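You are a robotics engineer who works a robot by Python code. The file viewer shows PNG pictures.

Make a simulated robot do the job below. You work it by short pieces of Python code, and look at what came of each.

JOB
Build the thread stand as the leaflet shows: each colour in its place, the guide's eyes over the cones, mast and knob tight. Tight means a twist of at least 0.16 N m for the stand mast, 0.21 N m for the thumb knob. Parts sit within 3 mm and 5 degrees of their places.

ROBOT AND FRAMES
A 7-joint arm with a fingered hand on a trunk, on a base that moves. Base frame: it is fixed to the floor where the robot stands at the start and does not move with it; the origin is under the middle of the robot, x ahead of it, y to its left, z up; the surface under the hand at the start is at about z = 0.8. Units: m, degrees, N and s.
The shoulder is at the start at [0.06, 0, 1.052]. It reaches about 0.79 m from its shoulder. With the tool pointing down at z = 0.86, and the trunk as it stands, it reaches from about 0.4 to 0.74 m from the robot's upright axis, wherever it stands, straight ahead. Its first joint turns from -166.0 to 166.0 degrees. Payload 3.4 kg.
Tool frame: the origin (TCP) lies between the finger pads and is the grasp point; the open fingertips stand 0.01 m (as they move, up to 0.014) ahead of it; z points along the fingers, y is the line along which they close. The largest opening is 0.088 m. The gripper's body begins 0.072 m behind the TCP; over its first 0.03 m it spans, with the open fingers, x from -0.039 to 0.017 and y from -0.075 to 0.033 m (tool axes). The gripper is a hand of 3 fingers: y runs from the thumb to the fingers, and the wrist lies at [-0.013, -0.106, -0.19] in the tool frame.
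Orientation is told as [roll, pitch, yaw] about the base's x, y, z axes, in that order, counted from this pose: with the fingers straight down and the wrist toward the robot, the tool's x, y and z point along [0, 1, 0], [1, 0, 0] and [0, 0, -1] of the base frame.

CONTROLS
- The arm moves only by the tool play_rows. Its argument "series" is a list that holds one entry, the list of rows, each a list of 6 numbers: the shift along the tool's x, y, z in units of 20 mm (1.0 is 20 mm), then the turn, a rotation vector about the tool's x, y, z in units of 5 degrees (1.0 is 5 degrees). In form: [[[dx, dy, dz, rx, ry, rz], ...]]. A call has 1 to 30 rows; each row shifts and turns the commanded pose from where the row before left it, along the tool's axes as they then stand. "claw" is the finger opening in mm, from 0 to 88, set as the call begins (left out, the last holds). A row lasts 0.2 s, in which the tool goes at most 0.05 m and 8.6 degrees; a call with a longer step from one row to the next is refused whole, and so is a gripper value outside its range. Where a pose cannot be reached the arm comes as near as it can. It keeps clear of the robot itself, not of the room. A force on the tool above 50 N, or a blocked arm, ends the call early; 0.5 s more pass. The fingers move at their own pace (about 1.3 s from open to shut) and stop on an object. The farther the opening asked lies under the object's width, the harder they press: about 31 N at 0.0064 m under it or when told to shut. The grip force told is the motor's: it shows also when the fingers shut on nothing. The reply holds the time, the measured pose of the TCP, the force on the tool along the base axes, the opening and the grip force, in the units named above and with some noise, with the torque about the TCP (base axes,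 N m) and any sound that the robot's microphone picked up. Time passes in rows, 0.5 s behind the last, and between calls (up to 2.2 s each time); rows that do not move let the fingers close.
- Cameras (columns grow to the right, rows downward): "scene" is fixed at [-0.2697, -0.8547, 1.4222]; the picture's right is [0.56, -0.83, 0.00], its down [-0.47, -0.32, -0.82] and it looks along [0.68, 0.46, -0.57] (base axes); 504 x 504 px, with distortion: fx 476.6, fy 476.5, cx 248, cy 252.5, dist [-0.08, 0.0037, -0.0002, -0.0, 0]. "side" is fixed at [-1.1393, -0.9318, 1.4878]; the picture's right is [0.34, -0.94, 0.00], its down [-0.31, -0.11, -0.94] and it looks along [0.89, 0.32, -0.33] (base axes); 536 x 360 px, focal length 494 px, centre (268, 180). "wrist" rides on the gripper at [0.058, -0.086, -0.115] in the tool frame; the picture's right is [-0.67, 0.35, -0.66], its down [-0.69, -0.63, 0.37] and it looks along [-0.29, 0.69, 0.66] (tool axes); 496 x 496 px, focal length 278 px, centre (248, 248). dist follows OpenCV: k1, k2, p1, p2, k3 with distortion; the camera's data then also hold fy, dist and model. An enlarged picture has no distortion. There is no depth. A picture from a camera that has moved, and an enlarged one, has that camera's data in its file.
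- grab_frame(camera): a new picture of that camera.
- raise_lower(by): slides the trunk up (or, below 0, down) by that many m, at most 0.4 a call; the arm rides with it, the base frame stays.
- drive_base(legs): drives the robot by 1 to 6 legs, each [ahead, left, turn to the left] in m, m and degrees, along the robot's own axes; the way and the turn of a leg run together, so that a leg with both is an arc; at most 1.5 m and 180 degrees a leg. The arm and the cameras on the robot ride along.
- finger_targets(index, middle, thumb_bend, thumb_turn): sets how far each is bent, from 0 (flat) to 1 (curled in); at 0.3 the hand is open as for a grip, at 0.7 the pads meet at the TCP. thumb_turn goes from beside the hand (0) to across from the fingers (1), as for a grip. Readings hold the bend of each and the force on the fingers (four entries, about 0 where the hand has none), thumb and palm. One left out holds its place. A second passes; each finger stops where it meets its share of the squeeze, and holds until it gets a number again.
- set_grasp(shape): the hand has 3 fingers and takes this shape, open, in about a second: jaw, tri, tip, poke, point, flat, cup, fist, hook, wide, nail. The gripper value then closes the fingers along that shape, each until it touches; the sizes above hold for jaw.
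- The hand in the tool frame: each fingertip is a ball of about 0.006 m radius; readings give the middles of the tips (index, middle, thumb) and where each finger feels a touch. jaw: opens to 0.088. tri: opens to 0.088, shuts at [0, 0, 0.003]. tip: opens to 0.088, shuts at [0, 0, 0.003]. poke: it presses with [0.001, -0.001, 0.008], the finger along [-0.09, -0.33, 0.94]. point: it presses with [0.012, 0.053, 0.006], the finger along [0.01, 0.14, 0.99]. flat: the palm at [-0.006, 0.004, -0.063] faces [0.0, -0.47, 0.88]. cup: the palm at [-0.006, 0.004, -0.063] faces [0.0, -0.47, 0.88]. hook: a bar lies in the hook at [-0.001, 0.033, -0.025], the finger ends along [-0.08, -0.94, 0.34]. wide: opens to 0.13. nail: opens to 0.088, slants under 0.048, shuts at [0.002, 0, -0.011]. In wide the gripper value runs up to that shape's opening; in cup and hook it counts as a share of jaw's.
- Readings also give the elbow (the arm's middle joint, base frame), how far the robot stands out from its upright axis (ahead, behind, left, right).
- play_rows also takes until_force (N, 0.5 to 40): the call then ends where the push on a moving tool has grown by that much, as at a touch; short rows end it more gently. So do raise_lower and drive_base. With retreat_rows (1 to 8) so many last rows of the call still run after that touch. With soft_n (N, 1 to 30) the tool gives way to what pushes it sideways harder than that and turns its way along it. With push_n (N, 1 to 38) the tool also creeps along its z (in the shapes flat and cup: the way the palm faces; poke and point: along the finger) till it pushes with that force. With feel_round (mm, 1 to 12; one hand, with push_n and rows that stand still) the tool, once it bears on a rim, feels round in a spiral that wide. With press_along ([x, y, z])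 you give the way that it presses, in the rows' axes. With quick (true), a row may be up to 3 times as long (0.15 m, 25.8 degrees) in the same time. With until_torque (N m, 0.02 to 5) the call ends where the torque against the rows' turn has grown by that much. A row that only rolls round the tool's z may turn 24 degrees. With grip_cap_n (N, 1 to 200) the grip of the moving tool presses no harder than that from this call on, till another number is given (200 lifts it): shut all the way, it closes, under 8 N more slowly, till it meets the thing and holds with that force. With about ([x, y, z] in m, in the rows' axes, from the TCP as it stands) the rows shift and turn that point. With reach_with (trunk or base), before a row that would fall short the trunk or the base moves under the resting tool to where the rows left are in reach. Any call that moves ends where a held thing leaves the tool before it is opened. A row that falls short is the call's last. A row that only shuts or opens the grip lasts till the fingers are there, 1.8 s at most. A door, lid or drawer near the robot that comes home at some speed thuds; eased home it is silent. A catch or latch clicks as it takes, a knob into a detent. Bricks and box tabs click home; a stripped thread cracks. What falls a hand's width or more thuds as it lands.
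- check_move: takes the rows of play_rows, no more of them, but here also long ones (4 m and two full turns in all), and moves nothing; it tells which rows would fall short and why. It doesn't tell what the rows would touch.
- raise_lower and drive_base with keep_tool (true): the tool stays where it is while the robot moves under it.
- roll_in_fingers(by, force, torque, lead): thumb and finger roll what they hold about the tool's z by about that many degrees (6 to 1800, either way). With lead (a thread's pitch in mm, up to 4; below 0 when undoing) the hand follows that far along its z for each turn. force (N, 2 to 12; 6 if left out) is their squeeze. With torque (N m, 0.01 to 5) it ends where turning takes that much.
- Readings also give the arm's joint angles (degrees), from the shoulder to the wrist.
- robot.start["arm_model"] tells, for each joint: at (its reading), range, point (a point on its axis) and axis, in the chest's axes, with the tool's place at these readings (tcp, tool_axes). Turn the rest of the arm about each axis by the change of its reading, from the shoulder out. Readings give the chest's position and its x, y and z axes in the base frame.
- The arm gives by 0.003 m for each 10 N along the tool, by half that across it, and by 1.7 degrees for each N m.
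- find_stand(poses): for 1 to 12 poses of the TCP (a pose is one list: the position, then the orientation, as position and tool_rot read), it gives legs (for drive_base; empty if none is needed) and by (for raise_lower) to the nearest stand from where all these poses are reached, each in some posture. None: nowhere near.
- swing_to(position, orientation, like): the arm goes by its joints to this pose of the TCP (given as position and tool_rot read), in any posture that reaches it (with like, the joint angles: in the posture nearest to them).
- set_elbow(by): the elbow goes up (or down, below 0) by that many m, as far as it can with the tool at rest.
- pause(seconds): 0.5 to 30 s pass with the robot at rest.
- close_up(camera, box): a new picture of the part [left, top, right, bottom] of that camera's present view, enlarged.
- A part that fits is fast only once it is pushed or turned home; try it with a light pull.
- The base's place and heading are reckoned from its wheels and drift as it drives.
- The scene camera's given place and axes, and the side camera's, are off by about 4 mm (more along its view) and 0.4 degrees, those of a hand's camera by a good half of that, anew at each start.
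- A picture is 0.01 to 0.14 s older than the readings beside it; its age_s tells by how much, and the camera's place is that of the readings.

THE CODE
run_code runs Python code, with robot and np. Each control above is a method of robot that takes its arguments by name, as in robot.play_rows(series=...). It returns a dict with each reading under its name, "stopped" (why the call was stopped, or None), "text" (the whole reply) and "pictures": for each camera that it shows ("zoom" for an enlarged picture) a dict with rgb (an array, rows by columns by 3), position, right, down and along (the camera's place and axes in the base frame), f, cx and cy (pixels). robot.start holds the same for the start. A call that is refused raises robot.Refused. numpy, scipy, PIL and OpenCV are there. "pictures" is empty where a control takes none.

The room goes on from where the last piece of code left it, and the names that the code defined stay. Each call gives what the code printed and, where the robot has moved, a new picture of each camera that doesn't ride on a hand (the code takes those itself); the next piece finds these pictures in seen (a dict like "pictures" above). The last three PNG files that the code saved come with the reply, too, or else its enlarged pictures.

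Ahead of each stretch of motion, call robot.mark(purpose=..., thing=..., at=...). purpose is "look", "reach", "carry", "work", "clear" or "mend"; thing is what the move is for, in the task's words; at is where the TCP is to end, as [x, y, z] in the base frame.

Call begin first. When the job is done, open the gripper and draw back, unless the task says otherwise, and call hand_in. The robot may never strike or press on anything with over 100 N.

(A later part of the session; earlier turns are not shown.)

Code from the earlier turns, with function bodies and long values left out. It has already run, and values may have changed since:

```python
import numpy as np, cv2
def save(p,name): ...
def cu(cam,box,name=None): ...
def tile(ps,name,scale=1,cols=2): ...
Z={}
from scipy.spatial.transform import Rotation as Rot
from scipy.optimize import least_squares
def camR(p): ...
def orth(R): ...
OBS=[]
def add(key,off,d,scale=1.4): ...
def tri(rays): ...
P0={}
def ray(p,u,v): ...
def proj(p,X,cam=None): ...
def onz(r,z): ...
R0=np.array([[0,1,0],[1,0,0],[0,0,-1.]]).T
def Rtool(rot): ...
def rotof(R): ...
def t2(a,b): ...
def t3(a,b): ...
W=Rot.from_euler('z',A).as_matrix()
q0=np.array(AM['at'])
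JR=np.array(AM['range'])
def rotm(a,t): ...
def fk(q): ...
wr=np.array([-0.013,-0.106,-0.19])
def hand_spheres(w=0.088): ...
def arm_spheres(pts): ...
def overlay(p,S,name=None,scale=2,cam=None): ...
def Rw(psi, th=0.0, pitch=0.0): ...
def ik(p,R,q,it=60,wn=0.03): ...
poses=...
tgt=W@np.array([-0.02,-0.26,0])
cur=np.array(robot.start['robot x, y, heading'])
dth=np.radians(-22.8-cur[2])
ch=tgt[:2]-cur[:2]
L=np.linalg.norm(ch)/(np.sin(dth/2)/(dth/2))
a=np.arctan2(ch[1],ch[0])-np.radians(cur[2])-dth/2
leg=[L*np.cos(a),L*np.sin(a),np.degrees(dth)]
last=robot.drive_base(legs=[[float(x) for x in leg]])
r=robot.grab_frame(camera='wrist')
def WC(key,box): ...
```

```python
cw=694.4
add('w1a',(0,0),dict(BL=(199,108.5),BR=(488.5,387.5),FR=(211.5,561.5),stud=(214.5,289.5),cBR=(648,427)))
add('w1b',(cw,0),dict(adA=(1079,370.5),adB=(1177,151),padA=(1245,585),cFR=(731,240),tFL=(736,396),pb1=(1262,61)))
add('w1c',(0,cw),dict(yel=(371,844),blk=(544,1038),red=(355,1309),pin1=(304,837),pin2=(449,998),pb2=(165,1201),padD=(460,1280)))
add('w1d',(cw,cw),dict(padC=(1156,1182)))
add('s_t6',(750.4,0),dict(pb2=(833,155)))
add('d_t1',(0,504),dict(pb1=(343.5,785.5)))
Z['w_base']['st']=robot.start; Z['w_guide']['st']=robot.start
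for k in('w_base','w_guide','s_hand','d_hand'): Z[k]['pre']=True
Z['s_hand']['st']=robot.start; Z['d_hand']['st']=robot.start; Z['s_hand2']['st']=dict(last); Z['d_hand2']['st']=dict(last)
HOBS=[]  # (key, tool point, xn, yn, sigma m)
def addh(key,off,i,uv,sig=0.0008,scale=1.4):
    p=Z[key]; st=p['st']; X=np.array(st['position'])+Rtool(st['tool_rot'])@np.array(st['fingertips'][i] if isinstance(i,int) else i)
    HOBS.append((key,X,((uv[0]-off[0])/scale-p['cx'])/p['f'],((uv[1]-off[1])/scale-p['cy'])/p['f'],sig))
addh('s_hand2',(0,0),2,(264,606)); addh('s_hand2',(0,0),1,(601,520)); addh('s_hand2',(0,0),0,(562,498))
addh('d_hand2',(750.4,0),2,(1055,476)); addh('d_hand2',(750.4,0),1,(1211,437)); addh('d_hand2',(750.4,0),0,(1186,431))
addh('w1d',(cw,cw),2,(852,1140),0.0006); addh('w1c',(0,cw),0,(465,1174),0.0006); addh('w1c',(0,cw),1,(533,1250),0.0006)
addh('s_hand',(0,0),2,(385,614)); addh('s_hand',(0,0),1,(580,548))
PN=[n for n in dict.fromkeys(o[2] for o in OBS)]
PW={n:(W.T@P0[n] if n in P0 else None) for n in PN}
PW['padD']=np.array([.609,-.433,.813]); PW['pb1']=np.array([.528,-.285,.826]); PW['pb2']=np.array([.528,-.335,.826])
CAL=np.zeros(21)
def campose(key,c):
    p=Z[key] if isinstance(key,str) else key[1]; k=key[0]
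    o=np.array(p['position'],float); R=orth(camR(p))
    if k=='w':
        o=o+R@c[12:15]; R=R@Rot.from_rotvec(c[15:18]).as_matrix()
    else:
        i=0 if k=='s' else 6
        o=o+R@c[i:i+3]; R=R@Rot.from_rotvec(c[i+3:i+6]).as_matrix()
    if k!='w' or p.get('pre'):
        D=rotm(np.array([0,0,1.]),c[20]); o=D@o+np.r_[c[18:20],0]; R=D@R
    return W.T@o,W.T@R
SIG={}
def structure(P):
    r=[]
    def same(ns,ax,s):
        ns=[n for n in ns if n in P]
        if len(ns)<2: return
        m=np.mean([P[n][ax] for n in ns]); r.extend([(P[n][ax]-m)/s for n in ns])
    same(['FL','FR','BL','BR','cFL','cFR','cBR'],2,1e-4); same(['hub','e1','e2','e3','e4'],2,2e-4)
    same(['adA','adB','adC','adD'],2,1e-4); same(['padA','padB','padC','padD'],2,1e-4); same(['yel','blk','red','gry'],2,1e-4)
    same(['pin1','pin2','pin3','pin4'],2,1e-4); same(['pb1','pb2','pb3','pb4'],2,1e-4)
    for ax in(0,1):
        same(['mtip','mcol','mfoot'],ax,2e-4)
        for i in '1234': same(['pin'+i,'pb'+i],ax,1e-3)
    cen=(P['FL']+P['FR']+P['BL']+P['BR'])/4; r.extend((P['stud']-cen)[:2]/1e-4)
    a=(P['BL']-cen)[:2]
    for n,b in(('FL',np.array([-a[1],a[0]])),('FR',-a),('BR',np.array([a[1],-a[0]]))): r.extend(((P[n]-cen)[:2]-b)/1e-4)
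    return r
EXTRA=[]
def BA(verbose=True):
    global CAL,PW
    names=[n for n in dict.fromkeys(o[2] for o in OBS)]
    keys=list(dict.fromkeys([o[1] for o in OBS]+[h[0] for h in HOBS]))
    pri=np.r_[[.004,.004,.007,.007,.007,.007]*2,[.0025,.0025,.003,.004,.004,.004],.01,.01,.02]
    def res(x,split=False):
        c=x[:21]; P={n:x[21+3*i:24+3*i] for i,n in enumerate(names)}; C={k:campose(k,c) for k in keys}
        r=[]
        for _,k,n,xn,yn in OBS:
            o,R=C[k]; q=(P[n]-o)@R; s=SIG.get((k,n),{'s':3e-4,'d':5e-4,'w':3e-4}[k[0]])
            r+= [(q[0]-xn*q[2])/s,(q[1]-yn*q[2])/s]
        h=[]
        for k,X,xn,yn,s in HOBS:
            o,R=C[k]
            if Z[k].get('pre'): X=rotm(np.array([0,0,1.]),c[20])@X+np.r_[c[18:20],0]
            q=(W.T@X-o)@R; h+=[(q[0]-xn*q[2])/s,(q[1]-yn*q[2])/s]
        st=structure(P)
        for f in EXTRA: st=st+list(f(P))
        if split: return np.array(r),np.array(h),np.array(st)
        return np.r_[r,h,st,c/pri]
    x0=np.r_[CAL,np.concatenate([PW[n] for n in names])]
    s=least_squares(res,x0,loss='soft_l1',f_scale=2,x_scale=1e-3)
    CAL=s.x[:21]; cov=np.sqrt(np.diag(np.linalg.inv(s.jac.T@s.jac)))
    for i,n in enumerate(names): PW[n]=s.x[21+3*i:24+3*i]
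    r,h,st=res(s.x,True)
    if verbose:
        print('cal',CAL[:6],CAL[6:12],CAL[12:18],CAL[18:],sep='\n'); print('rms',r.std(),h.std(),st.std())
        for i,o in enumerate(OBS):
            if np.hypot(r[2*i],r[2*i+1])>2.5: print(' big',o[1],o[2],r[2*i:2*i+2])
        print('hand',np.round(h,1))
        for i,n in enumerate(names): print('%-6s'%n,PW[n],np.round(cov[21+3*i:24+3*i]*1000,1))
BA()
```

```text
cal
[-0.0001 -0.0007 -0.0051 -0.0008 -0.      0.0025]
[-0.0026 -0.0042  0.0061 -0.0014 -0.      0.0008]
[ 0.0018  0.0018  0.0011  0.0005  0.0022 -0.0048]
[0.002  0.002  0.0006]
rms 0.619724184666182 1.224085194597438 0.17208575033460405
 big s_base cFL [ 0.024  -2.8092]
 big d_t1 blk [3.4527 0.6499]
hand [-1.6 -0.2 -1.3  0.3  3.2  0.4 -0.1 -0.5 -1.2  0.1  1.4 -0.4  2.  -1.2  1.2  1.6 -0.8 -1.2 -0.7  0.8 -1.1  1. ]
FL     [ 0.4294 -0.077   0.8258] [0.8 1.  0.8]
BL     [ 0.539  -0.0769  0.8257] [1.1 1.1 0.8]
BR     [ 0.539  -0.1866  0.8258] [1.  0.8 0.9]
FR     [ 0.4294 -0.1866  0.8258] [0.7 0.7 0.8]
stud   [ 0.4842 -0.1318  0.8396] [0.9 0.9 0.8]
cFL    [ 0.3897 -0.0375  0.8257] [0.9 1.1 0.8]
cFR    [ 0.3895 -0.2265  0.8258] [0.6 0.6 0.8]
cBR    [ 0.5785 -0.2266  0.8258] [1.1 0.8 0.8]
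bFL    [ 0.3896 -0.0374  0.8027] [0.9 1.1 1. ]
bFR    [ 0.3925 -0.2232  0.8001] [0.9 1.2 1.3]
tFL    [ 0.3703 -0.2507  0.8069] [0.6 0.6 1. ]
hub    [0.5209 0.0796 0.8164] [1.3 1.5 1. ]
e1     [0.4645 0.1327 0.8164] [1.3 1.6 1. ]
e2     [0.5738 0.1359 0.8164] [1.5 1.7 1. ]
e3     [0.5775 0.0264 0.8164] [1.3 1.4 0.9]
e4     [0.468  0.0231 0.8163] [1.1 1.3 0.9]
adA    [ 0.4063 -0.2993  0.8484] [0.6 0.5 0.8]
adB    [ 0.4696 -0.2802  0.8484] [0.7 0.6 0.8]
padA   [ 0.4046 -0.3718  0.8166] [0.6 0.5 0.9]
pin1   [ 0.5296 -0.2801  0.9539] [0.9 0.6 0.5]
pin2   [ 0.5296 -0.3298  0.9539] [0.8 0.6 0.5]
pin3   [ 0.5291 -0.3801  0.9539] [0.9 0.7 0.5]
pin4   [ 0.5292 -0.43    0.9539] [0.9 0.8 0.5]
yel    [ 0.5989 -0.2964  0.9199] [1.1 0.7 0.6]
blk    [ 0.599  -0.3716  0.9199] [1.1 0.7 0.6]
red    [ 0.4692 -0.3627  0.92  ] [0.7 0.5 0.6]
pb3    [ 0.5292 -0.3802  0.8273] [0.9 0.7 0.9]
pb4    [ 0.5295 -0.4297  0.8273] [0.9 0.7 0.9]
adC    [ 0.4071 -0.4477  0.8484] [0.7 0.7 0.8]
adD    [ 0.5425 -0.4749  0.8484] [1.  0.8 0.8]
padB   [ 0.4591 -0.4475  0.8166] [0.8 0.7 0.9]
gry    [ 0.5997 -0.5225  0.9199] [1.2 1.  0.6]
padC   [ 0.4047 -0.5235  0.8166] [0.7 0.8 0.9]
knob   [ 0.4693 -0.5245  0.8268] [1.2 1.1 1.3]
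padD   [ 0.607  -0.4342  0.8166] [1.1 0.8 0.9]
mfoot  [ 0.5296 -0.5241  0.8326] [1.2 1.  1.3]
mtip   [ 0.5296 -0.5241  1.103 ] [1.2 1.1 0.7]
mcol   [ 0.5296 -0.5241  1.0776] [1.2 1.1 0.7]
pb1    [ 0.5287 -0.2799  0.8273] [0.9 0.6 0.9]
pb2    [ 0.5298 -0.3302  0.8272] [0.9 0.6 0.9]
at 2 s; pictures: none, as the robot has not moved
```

```python
def pw(st=None):
    st=st or last; return W.T@np.array(st['position'])
def Rcur(st=None):
    st=st or last; return W.T@Rtool(st['tool_rot'])
def ang3(R):
    e=Rot.from_matrix(R@R0.T).as_euler('ZXY',degrees=True); return e   # psi, th, pitch
def cur6(): return np.r_[pw(),ang3(Rcur())]
KM=np.array([1,1,1,0.005,0.005,0.005])
def mkpath(wps,start=None,vmax=0.2,acc=0.35,blend=0.05,vend=None,slow=None):
    # wps: [u,v,z,psi,th(,pitch)]; slow=(dist,speed) over the last dist ; returns samples every 0.2 s
    P=[np.array(cur6() if start is None else start,float)]+[np.r_[w,np.zeros(6-len(w))] for w in wps]
    P=[p*KM for p in P]; bl=blend if hasattr(blend,'__len__') else [blend]*len(P)
    pts=[P[0]]
    for i in range(1,len(P)-1):
        a,b,c_=P[i-1],P[i],P[i+1]; la,lc=np.linalg.norm(b-a),np.linalg.norm(c_-b)
        s=b+(a-b)/la*min(bl[i-1],la*(0.5 if i>1 else 0.8)); e=b+(c_-b)/lc*min(bl[i-1],lc*(0.5 if i<len(P)-2 else 0.8))
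        for t in np.linspace(0,1,15): pts.append((1-t)**2*s+2*t*(1-t)*b+t*t*e)
    pts.append(P[-1]); pts=np.array(pts)
    d=np.r_[0,np.cumsum(np.linalg.norm(np.diff(pts,axis=0),axis=1))]; Lp=d[-1]
    s=np.linspace(0,Lp,600); X=np.array([np.interp(s,d,pts[:,k]) for k in range(6)]).T; ds=s[1]-s[0]
    T=np.gradient(X,axis=0)/ds; kap=np.linalg.norm(np.gradient(T,axis=0)/ds,axis=1)
    from scipy.ndimage import uniform_filter1d
    kap=uniform_filter1d(kap,21)
    v=np.minimum(vmax,np.sqrt(acc*1.3/np.maximum(kap,1e-6)))
    if slow: v[s>Lp-slow[0]]=np.minimum(v[s>Lp-slow[0]],slow[1])
    v[0]=0; v[-1]=0
    for i in range(1,600): v[i]=min(v[i],np.sqrt(v[i-1]**2+2*acc*ds))
    for i in range(598,-1,-1): v[i]=min(v[i],np.sqrt(v[i+1]**2+2*acc*ds))
    t=np.r_[0,np.cumsum(2*ds/(v[1:]+v[:-1]))]; n=max(1,int(np.ceil(t[-1]/0.2)))
    tt=np.linspace(0,t[-1],n+1)
    return np.array([np.interp(tt,t,X[:,k]) for k in range(6)]).T/KM
def rows_of(path):
    rows=[]
    for a,b in zip(path[:-1],path[1:]):
        Ra,Rb=Rw(*a[3:]),Rw(*b[3:])
        rows.append([float(x) for x in np.r_[Ra.T@(b[:3]-a[:3])/0.02,np.degrees(Rot.from_matrix(Ra.T@Rb).as_rotvec())/5]])
    return rows
# obstacles: name -> (u,v,z0,z1,r0,r1)
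ZT=0.8075; ZP=0.8257
OB={}
for n in('adA','adB','adC','adD'): OB[n]=(*PW[n][:2],ZT,0.8484,0.016,0.012)
for n in('padA','padB','padC','padD'): OB[n]=(*PW[n][:2],ZT,0.8166,0.026,0.026)
for n in('yel','blk','red','gry'): OB[n]=(*PW[n][:2],ZT,0.92,0.027,0.017)
for n in('pin1','pin2','pin3','pin4'): OB[n]=(*PW[n][:2],ZT,0.954,0.0035,0.0035)
OB['knob']=(*PW['knob'][:2],ZT,0.827,0.013,0.013); OB['mast']=(*PW['mcol'][:2],ZT,1.103,0.008,0.008); OB['stud']=(*PW['stud'][:2],ZP,0.84,0.004,0.004)
BOX={'plate':((0.3895,-0.2266,0.8),(0.579,-0.037,ZP)),'table':((0.345,-1.5,0.7),(0.95,1,0.8015)),'tray':((0.37,-0.56,0.8),(0.64,-0.25,ZT)),'holder':((0.518,-0.455,0.8),(0.541,-0.255,0.824)),
     'block':((0.643,-0.585,0.8),(0.85,-0.16,0.868)),'bin':((0.41,-1.3,0.8),(0.8,-0.635,0.91)),'block2':((0.64,0.07,0.8),(0.85,0.5,0.868)),'jig':((0.40,0.18,0.8),(0.62,0.4,0.82)),'pallet':((0.63,-0.15,0.8),(0.8,0.06,0.83))}
def clear(S,skip=()):
    out={}
    for n,(u,v,z0,z1,r0,r1) in OB.items():
        if n in skip: continue
        zc=np.clip(S[:,2],z0,z1); rr=r0+(r1-r0)*(zc-z0)/(z1-z0)
        dr=np.maximum(np.hypot(S[:,0]-u,S[:,1]-v)-rr,-0.001); out[n]=np.min(np.hypot(np.maximum(dr,0),S[:,2]-zc)-S[:,3])
    for n,(lo,hi) in BOX.items():
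        if n in skip: continue
        out[n]=np.min(np.linalg.norm(S[:,:3]-np.clip(S[:,:3],lo,hi),axis=1)-S[:,3])
    for n,v0,v1 in(('leaf',-0.585,-0.16),('leaf2',0.07,0.5)):
        a=np.array([0.648,0.868]); e=np.array([0.14,0.27]); t=np.clip(((S[:,[0,2]]-a)@e)/(e@e),0,1); q=a+t[:,None]*e
        out[n]=np.min(np.linalg.norm(S[:,:3]-np.c_[q[:,0],np.clip(S[:,1],v0,v1),q[:,1]],axis=1)-S[:,3])
    return out
def chest():
    return W.T@np.array(last['chest position']), W.T@orth(np.array(last['chest axes']).T)
def check(path,w=0.04,skip=(),held=None,q=None,thr=0.02,show=True):
    # held: spheres relative to the TCP in bench axes at the path's start (ride with the tool)
    cp,cR=chest(); q=np.array(last['joint angles'] if q is None else q,float); H=hand_spheres(w); best={}; qs=[]
    if held is not None: held=np.array(held,float); held[:,:3]=held[:,:3]@Rw(*path[0][3:])
    fine=np.array([a+(b-a)*t for a,b in zip(path[:-1],path[1:]) for t in(1/3,2/3,1)])
    emax=0
    for i,x in enumerate(fine):
        R=Rw(*x[3:]); q,e=ik(cR.T@(x[:3]-cp),cR.T@R,q,it=12,wn=0.01); emax=max(emax,e); qs.append(q)
        Aa=arm_spheres(fk(q)[2]@cR.T+cp); S=np.r_[np.c_[H[:,:3]@R.T+x[:3],H[:,3]],Aa]
        for n,dv in clear(S,skip).items():
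            if dv<best.get(n,(9,))[0]: best[n]=(dv,i//3)
        if held is not None:
            for n,dv in clear(np.c_[held[:,:3]@R.T+x[:3],held[:,3]],skip).items():
                if dv<best.get('H:'+n,(9,))[0]: best['H:'+n]=(dv,i//3)
    qs=np.array(qs)
    if show: print('rows',len(path)-1,'ikerr',round(emax,4),'qend',np.round(q).astype(int),'margin',np.round(np.minimum(qs-JR[:,0],JR[:,1]-qs).min()),{n:(round(d*1000),i) for n,(d,i) in sorted(best.items(),key=lambda t:t[1]) if d<thr})
    return q
def brief(r=None):
    r=r or last
    print('t',r['clock'],'stop',r['stopped'],'pose',np.round(cur6()[:3],4),np.round(cur6()[3:],1),'F',np.round(W.T@np.array(r['ft_force']),1),'T',np.round(W.T@np.array(r['ft_torque']),2),'w',r['gripper_width'],'gf',r['gripper_force'],'q',r['joint angles'],'chestz',r['chest position'][2])
    for l in r['text'].split('\n'):
        if l.split(':')[0] not in('clock','position','tool_rot','ft_force','ft_torque','gripper_width','gripper_force','shape','bend','joint angles','elbow','trunk travel left (down, up)','robot x, y, heading','stands out','chest position','chest axes'): print('   ',l)
def play(rows,**kw):
    global last
    for i in range(0,len(rows),30):
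        last=robot.play_rows(series=[rows[i:i+30]],**kw)
        if last['stopped']: break
    brief(); return last
def go(path,**kw): return play(rows_of(path),**kw)
def mark(purpose,thing,at): robot.mark(purpose=purpose,thing=thing,at=[float(x) for x in W@np.array(at[:3])])
def circ(c,r,n=48,R=np.eye(3)):
    t=np.linspace(0,2*np.pi,n+1); return np.array(c)+np.c_[r*np.cos(t),r*np.sin(t),0*t]@R.T
def draw(key,curves,scale=1.4,col=(0,255,255)):
    p=Z[key]; im=cv2.resize(np.ascontiguousarray(p['rgb']).astype(np.uint8),None,fx=scale,fy=scale,interpolation=cv2.INTER_CUBIC); cam=campose(key,CAL)
    for cv in curves:
        uv,d=proj(p,cv,cam)
        if (d>0).all() and np.abs(uv).max()<1e4: cv2.polylines(im,[np.round((uv*scale-0.5)*16).astype(np.int32)],False,col,1,cv2.LINE_AA,4)
    return {'rgb':im}
def at(n,z=None): 
    x=PW[n].copy()
    if z is not None: x[2]=z
    return x
cv_=[circ(at('mcol'),0.010),circ(at('mcol',1.0736),0.010),circ(at('mcol',1.062),0.006),circ(at('mcol',1.101),0.003),circ(at('mfoot',ZT),0.012),circ(at('mfoot',0.8315),0.012),circ(at('knob',ZT),0.013),circ(at('knob',0.8235),0.013)]
for n in('padA','padB','padC','padD'): cv_+=[circ(at(n),0.026),circ(at(n,ZT),0.026),circ(at(n),0.006)]
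for n in('adA','adB','adC','adD'): cv_+=[circ(at(n),0.012),circ(at(n,ZT),0.016),circ(at(n),0.004)]
for n in('yel','blk','red','gry'): cv_+=[circ(at(n),0.0095),circ(at(n),0.007),circ(at(n,0.910),0.018),circ(at(n,0.82),0.027),circ(at(n,ZT),0.021)]
tile([draw(k,cv_) for k in('s_t1','s_t3','s_t4','s_t5')],'a.png')
```

```text
at 2 s; pictures: a.png
```

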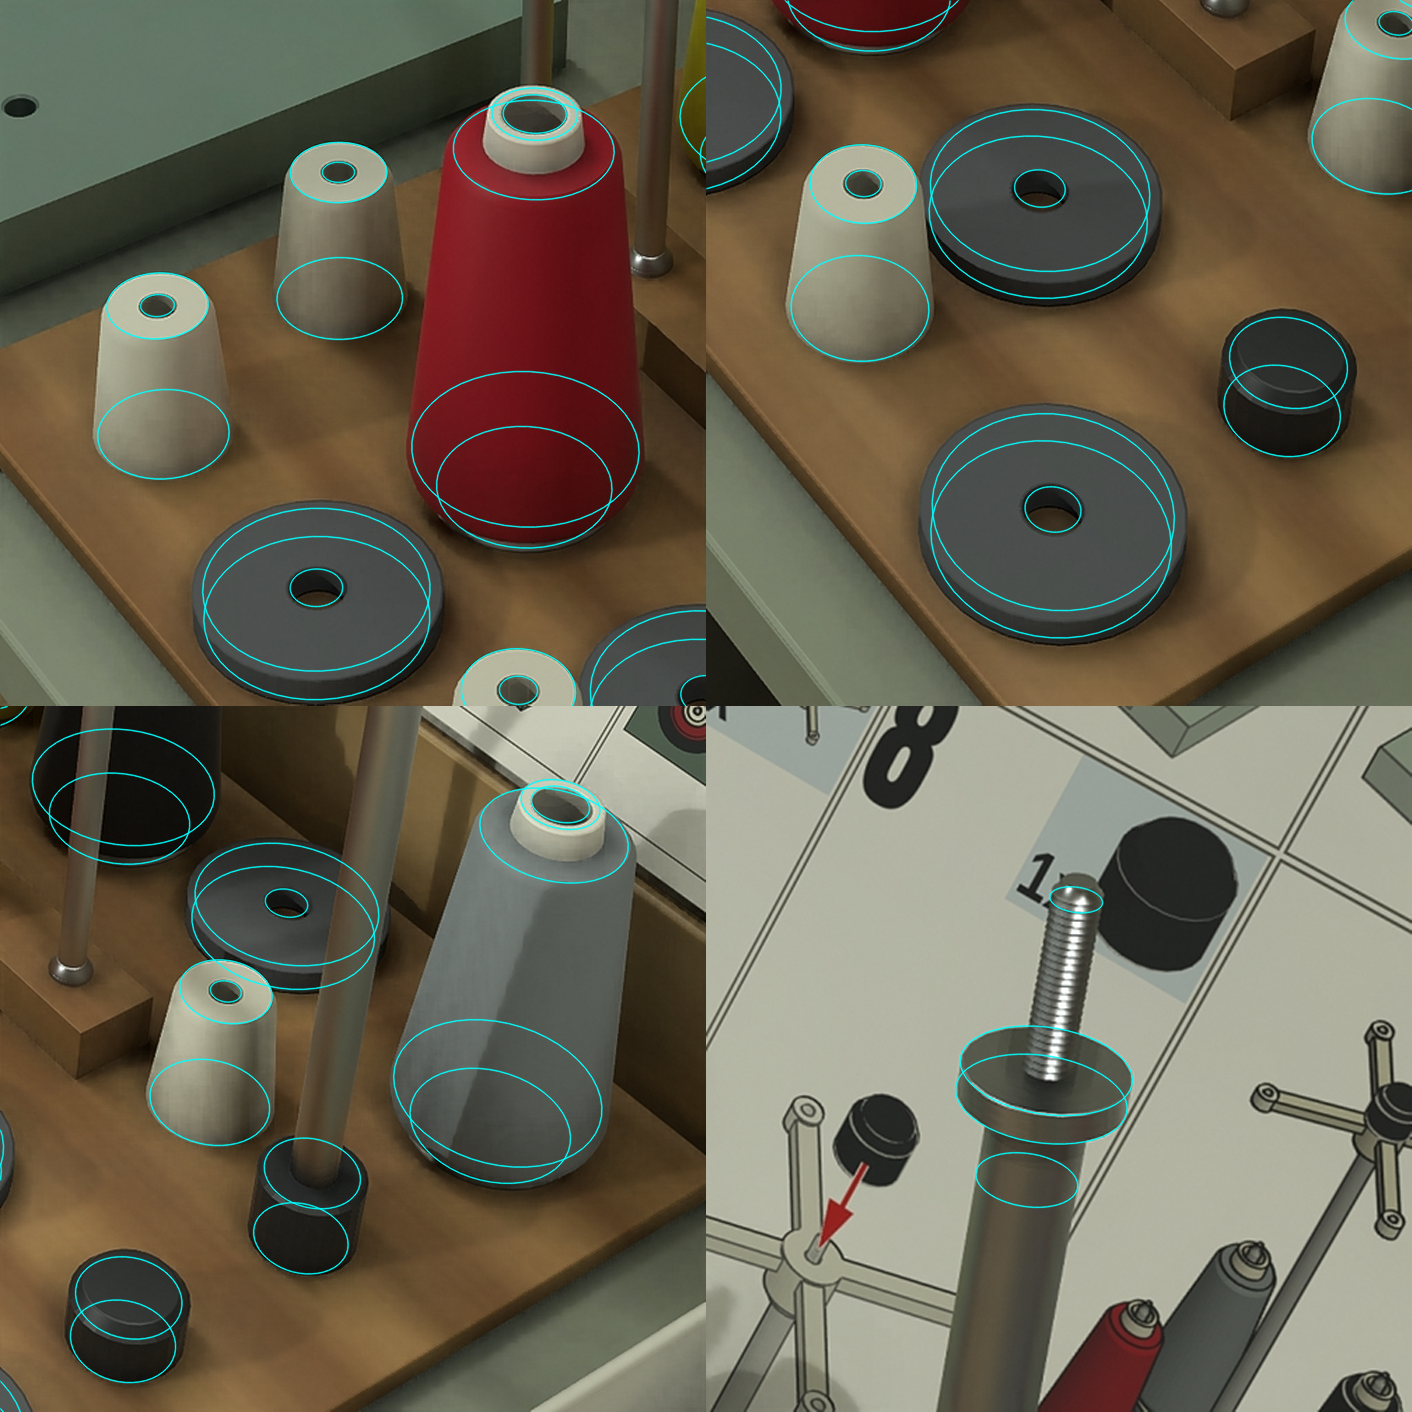

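```python
ZT=0.8085
for n in('adA','adB','adC','adD'): OB[n]=(*PW[n][:2],ZT,0.8484,0.017,0.0125)
for n in('padA','padB','padC','padD'): OB[n]=(*PW[n][:2],ZT,0.8166,0.0285,0.0285)
for n in('yel','blk','red','gry'): OB[n]=(*PW[n][:2],ZT,0.92,0.029,0.0185)
OB['knob']=(*PW['knob'][:2],ZT,0.827,0.015,0.015)
m=PW['mcol']
mark('reach','stand mast',[m[0],m[1],1.064])
last=robot.set_grasp(shape='tip'); brief()
path=mkpath([[m[0]-0.04,m[1]+0.04,1.145,-20,0],[m[0],m[1],1.14,-20,0],[m[0],m[1],1.115,-20,0]],blend=[0.08,0.02])
check(path,0.06)
print(robot.check_move(series=[rows_of(path)])['text'])
Z['s_tip']=cu('scene',[120,135,245,260]); Z['d_tip']=cu('side',[205,95,325,176]); Z['w_tip']=cu('wrist',[140,170,400,430])
tile([Z['s_tip'],Z['d_tip'],Z['w_tip']],'a.png',1.4)
```

```text
t 2.9 stop None pose [ 0.3527 -0.3282  1.0334] [-0.1 -0.1  0. ] F [-0.3  0.3  0.8] T [-0.03  0.03  0.02] w 0.086 gf 0.0 q [-5.9, -26.5, -22.6, 135.4, 1.3, 33.6, -18.6] chestz 1.0506
    finger forces: [0.0, 0.1, 0.1, 0.0, 0.0, 0.1]
    fingertips: [[0.0011, 0.0482, 0.0028], [-0.0082, -0.0035, -0.0371], [0.0004, -0.0503, 0.0006]]
rows 12 ikerr 0.0 qend [ 15  29 -28  62  27  57 -23] margin 12.0 {}
every row is in reach
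fingertips at the last pose, as now bent (base frame): [[0.32, -0.721, 1.112], [0.277, -0.693, 1.151], [0.248, -0.655, 1.113]]
at 3 s; pictures: scene, side, a.png
```

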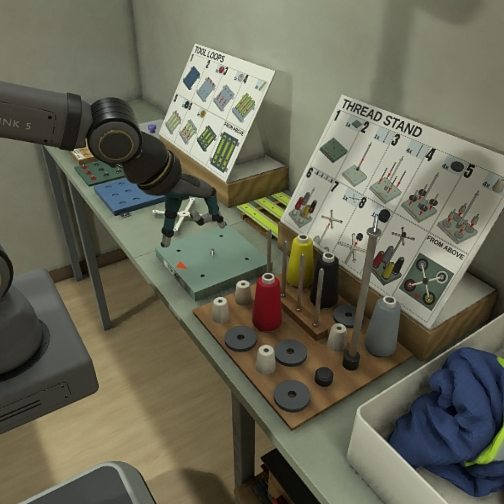

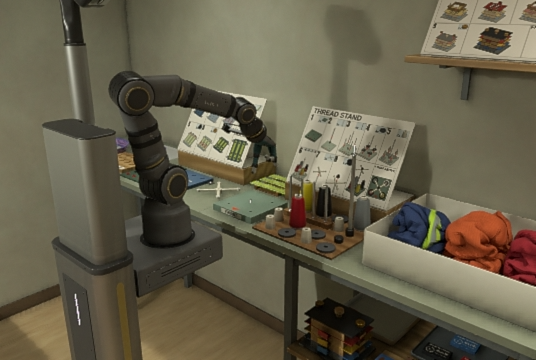

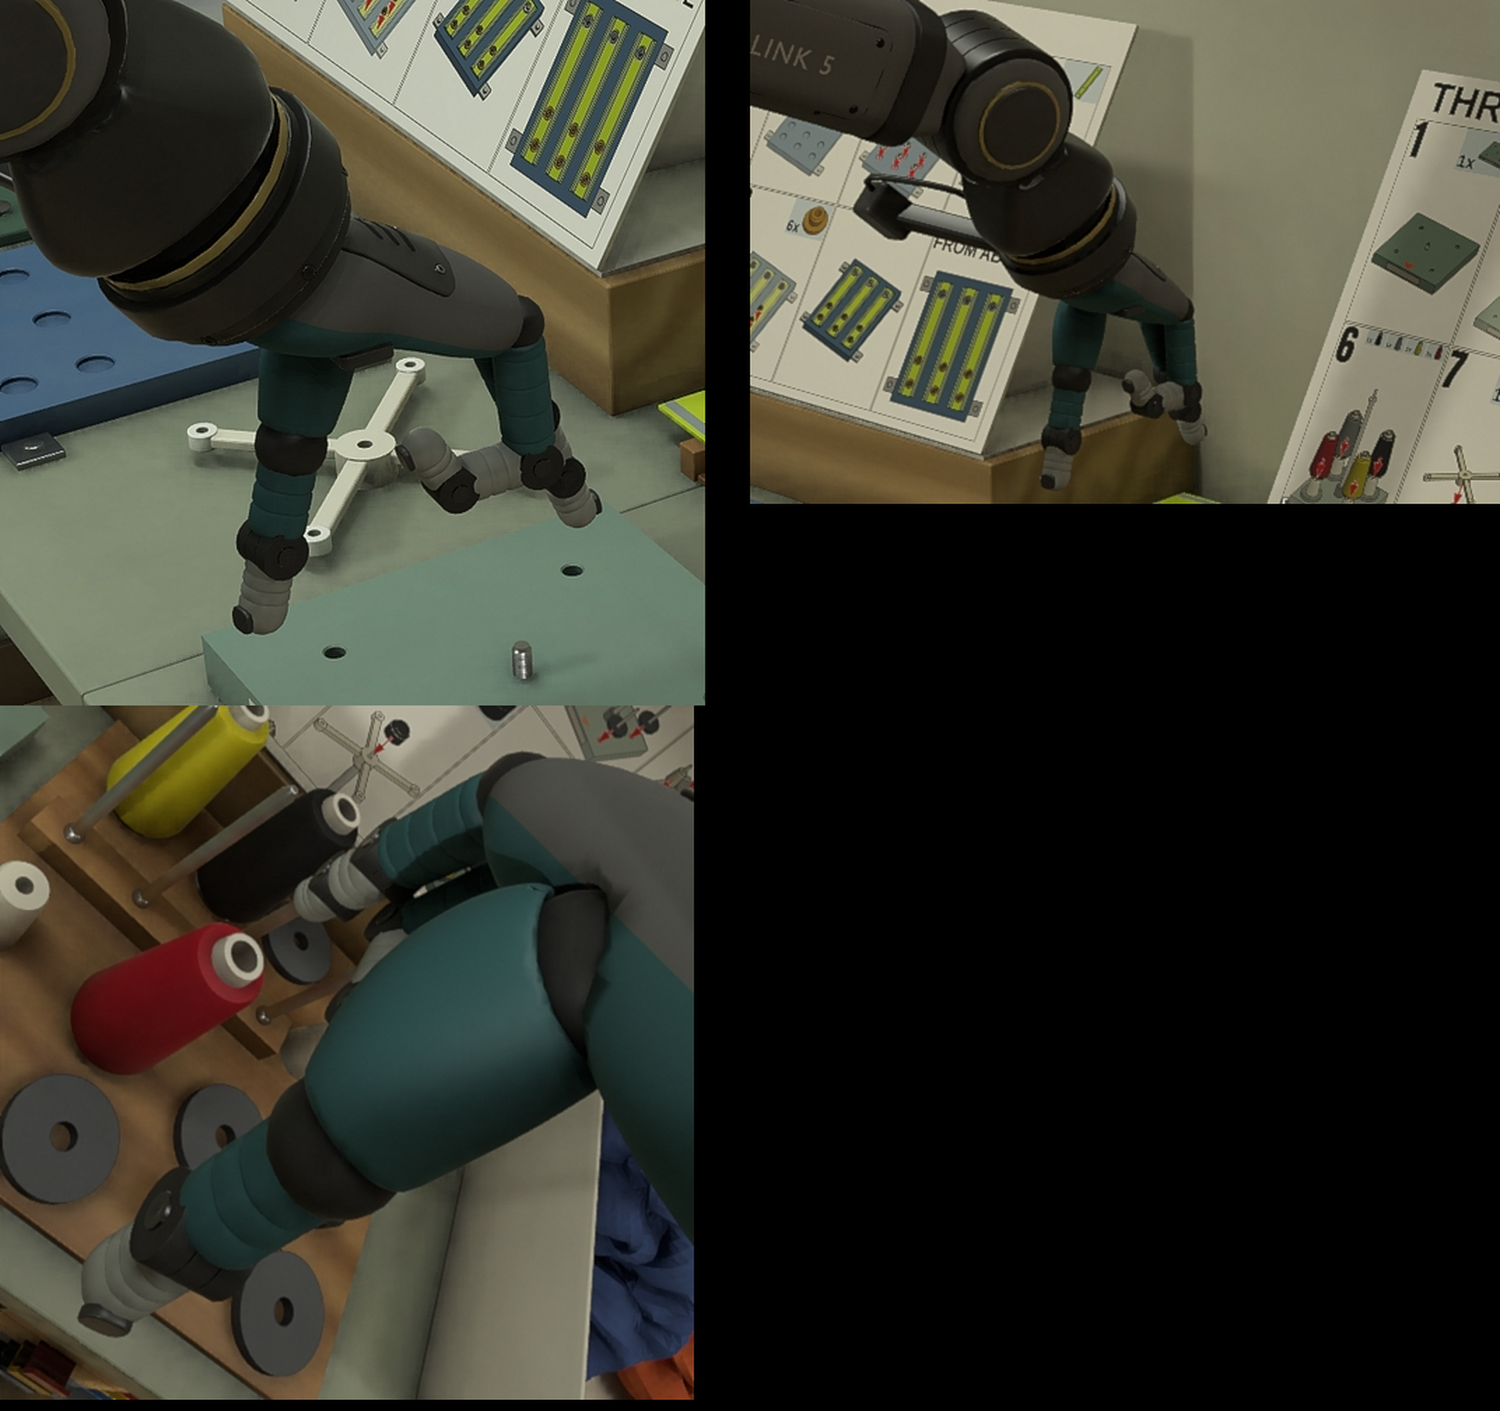

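```python
mark('reach','stand mast',[m[0],m[1],1.078])
path=mkpath([[m[0]-0.04,m[1]+0.04,1.14,-20,0],[m[0],m[1],1.135,-20,0],[m[0],m[1],1.092,-20,0]],blend=[0.08,0.02],slow=(0.02,0.06))
check(path,0.045)
go(path,claw=40)
def box_at(cam,X,half,aspect=1.0):
    # box around a bench point in the present view of a camera
    p=robot.grab_frame(camera=cam)['pictures'][cam]; k={'scene':'s','side':'d','wrist':'w'}[cam]
    o,R=campose((k,p),CAL); q=(np.array(X)-o)@R; x,y=q[0]/q[2],q[1]/q[2]
    if cam=='scene':
        r2=x*x+y*y; f=1-0.08*r2+0.0037*r2*r2; x*=f; y*=f
    u,v=x*p['f']+p['cx'],y*p['f']+p['cy']; h,w=p['rgb'].shape[:2]
    hv=half/q[2]*p['f']; hv=min(max(hv,h/12),h/2); hu=hv*w/h
    u=np.clip(u,hu,w-hu); v=np.clip(v,hv,h-hv)
    return [float(u-hu),float(v-hv),float(u+hu),float(v+hv)]
def look(key,X,half=0.03):
    cam={'s':'scene','d':'side','w':'wrist'}[key[0]]
    Z[key]=cu(cam,box_at(cam,X,half)); Z[key]['st']=dict(last); return Z[key]
def tips(st=None):
    st=st or last; return np.array(st['fingertips'])@Rcur(st).T+pw(st)
def ballcurves(key,pts,r=0.006):
    o,R=campose(key,CAL); out=[]
    for x in pts:
        d=x-o; d/=np.linalg.norm(d); a=np.cross(d,[0.3,0.2,1]); a/=np.linalg.norm(a); out.append(circ(x,r,R=np.c_[a,np.cross(d,a),d]))
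    return out
for k in('s_m1','d_m1','w_m1'): look(k,at('mcol',1.09),0.04)
look('w_m1b',at('knob'),0.12)
cv_=[circ(at('mcol'),0.010),circ(at('mcol',1.0736),0.010),circ(at('mcol',1.101),0.003),circ(at('knob',0.8265),0.012),circ(at('padC'),0.0065),circ(at('padB'),0.0065),circ(at('adC'),0.004),circ(at('adD'),0.004),circ(at('mfoot',ZT),0.014)]
tile([draw(k,cv_+ballcurves(k,tips())) for k in('s_m1','d_m1','w_m1','w_m1b')],'a.png')
```

```text
rows 13 ikerr 0.0 qend [ 15  29 -27  67  27  52 -25] margin 12.0 {'mast': (12, 12)}
t 6.0 stop None pose [ 0.5301 -0.5224  1.0916] [-19.9   0.3  -0.1] F [-0.3  0.2  0.3] T [-0.01  0.01 -0.01] w 0.0395 gf 0.1 q [10.8, 29.8, -33.1, 67.1, 31.7, 53.3, -26.7] chestz 1.0517
    finger forces: [0.0, 0.0, 0.1, 0.0, 0.0, 0.0]
    fingertips: [[0.0001, 0.0261, 0.0032], [-0.0076, -0.0032, -0.0402], [-0.0002, -0.0273, 0.0023]]
    joints allow a turn about the tool's z of: [80.0, -50.0]
at 6 s; pictures: scene, side, a.png
```

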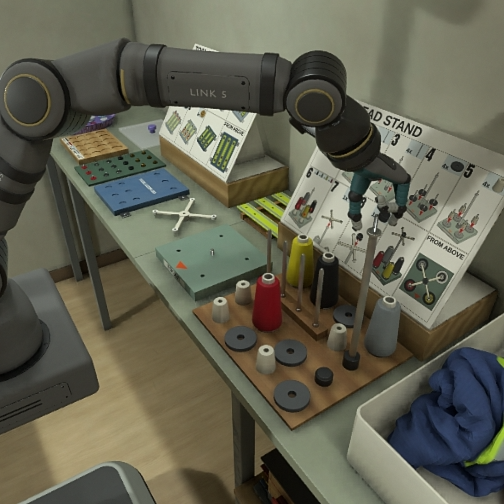

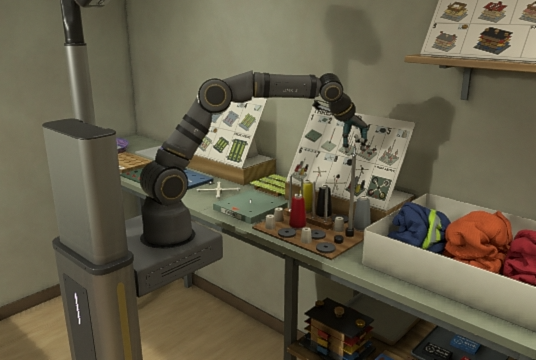

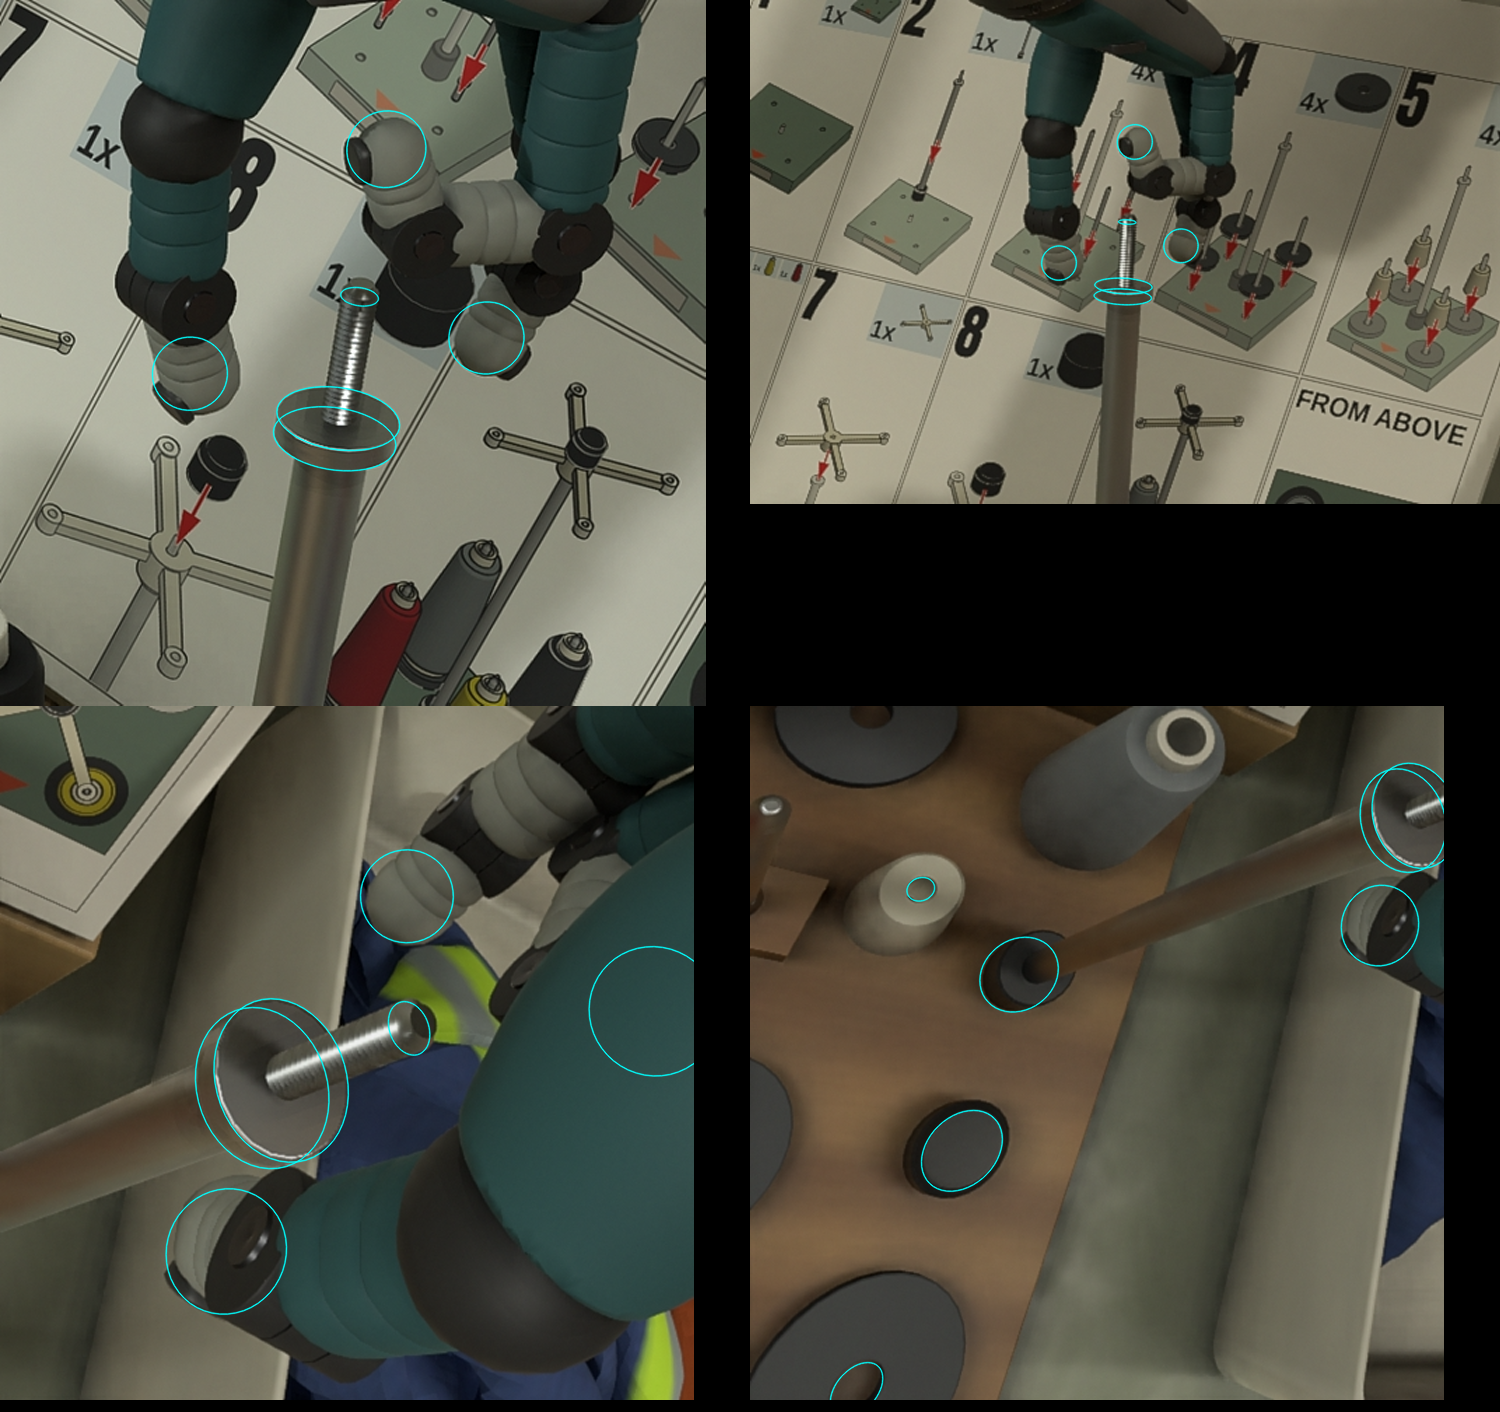

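```python
ms=[]
for k in('w_base','w1a','w_m1'):
    st=Z[k]['st']; R=Rtool(st['tool_rot']); print(R.T@(Z[k]['position']-np.array(st['position'])), (R.T@orth(camR(Z[k]))).ravel())
    ms.append((R.T@(Z[k]['position']-np.array(st['position'])),R.T@orth(camR(Z[k]))))
MO=(ms[0][0]+ms[1][0])/2; MR=orth(ms[0][1]+ms[1][1])
def pose_from(p):
    R=orth(camR(p))@MR.T; return np.r_[W.T@(np.array(p['position'])-R@MO),ang3(W.T@R)]
def settled(): return pose_from(robot.grab_frame(camera='wrist')['pictures']['wrist'])
for i in range(3): print(settled())
print(robot.grab_frame(camera='wrist')['text'])
```

```text
[ 0.0589 -0.086  -0.1132] [-0.6694 -0.6861 -0.2848  0.3476 -0.6281  0.6961 -0.6565  0.367   0.659 ]
[ 0.0586 -0.0859 -0.1143] [-0.672  -0.684  -0.2838  0.3474 -0.6297  0.6949 -0.654   0.3684  0.6608]
[ 0.0577 -0.0853 -0.1134] [-0.6703 -0.6845 -0.2867  0.3473 -0.6307  0.6939 -0.6558  0.3656  0.6605]
[  0.5299  -0.5238   1.0912 -20.0057   0.2082  -0.0095]
[  0.5299  -0.5238   1.0912 -20.0057   0.2082  -0.0095]
[  0.5299  -0.5238   1.0912 -20.0057   0.2082  -0.0095]
taken
at 6 s; pictures: none, as the robot has not moved
```

```python
MO=np.mean([x[0] for x in ms],0); MR=orth(sum(x[1] for x in ms))
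LOG=[]
def upd():
    last['pose']=settled(); LOG.append(np.r_[last['pose'][:3]-W.T@np.array(last['position']),last['pose'][3:]-ang3(W.T@Rtool(last['tool_rot']))])
def pw(st=None):
    st=st or last; return st['pose'][:3].copy() if 'pose' in st else W.T@np.array(st['position'])
def Rcur(st=None):
    st=st or last; return Rw(*st['pose'][3:]) if 'pose' in st else W.T@Rtool(st['tool_rot'])
def play(rows,**kw):
    global last
    for i in range(0,len(rows),30):
        last=robot.play_rows(series=[rows[i:i+30]],**kw)
        if last['stopped']: break
    upd(); brief(); return last
def did(r):
    global last
    last=r; upd(); brief(); return r
upd()
g=np.r_[m[:2],1.0783]+Rw(-20)@np.array([0,0.0006,0])
go(mkpath([[*g,-20,0]],vmax=0.05))
play([[0]*6],claw=0,grip_cap_n=16)
for k in('s_m2','d_m2','w_m2'): look(k,at('mcol',1.085),0.03)
look('s_m2b',at('mfoot',0.82),0.03)
tile([draw(k,cv_+ballcurves(k,tips())) for k in('s_m2','d_m2','w_m2','s_m2b')],'a.png')
```

```text
t 7.0 stop None pose [ 0.5293 -0.5254  1.0784] [-19.9  -0.3   0.1] F [-0.7  0.5 -0.2] T [-0.02  0.   -0.01] w 0.0395 gf 0.2 q [10.5, 30.0, -32.7, 69.5, 31.7, 50.9, -27.6] chestz 1.0517
    finger forces: [0.0, 0.1, 0.0, 0.0, 0.0, 0.0]
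    fingertips: [[0.0001, 0.0261, 0.0032], [-0.0076, -0.0032, -0.0402], [-0.0002, -0.0273, 0.0023]]
    joints allow a turn about the tool's z of: [80.0, -50.0]
t 9.8 stop None pose [ 0.5304 -0.5253  1.0783] [-20.   -0.2   0.1] F [-0.7 -0.2 -0.3] T [ 0.04 -0.02  0.03] w 0.0141 gf 16.2 q [10.7, 30.2, -32.7, 69.0, 31.8, 51.1, -27.5] chestz 1.0517
    mean force: [0.01, -0.1, 0.11]
    finger forces: [14.2, 0.0, 0.0, 0.0, 14.2, 0.0]
    fingertips: [[0.0038, 0.0124, 0.0042], [-0.0064, -0.0018, -0.0492], [0.0029, -0.0149, 0.0018]]
    touch: [[0.0041, 0.01, 0.0035], -, [0.0029, -0.0104, 0.0019]]
    joints allow a turn about the tool's z of: [80.0, -50.0]
at 10 s; pictures: scene, side, a.png
```

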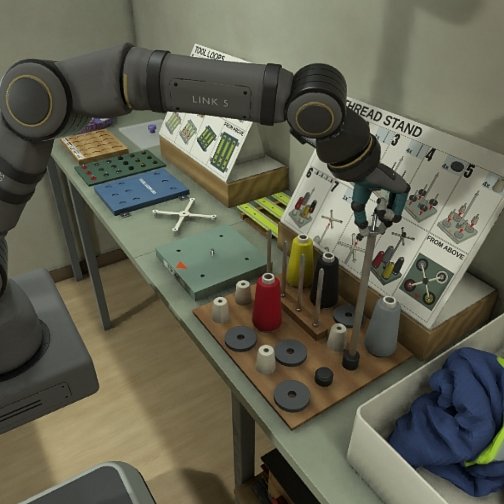

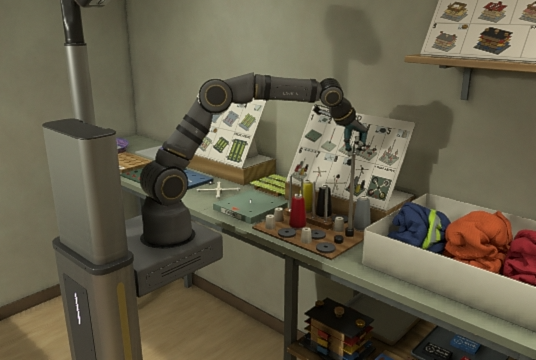

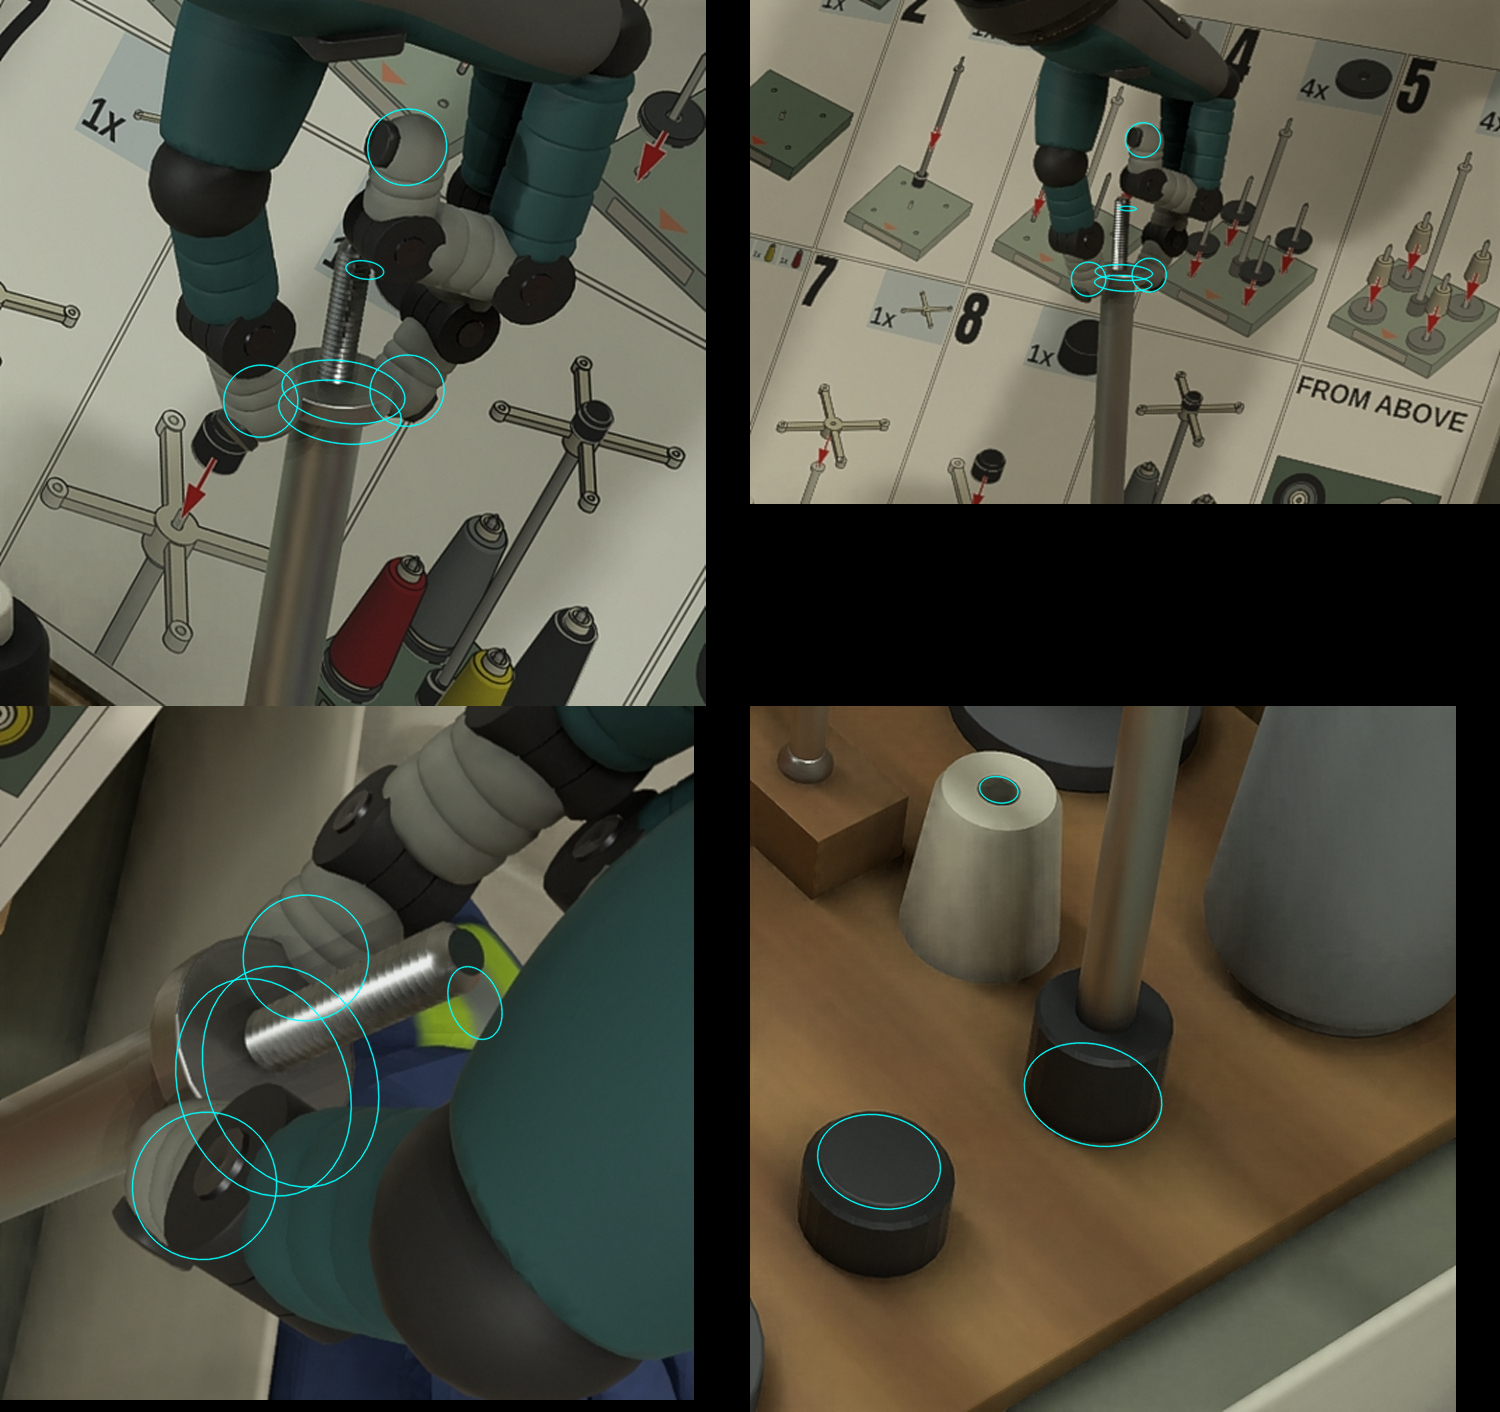

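```python
sd=PW['stud']; c0=cur6()
tg=np.r_[sd[:2],1.119]-Rw(15)@np.array([0.0034,-0.0006,0])
path=mkpath([[c0[0],c0[1],1.142,-20,0],[0.40,-0.48,1.145,-18,0],[0.395,-0.26,1.145,2,0],[tg[0],tg[1],1.142,15,0],[*tg,15,0]],blend=[0.035,0.08,0.08,0.018],vmax=0.16,acc=0.22)
held=[[0.001,0.003,-0.256,0.014]]+[[0.001,0.003,-z,0.007] for z in np.arange(0.02,0.25,0.015)]
check(path,0.02,skip=('mast',),held=held,thr=0.03)
print(robot.check_move(series=[rows_of(path)[:30]])['text'])
```

```text
rows 24 ikerr 0.0 qend [-20   3  -7  94   2  46  -3] margin 37.0 {'H:tray': (2, 0), 'H:table': (8, 0), 'H:stud': (9, 23), 'H:adD': (19, 0), 'H:plate': (23, 23), 'H:adC': (26, 8), 'H:adA': (27, 14), 'H:gry': (27, 0)}
every row is in reach
fingertips at the last pose, as now bent (base frame): [[0.408, -0.31, 1.117], [0.392, -0.319, 1.169], [0.381, -0.306, 1.118]]
at 10 s; pictures: scene, side
```

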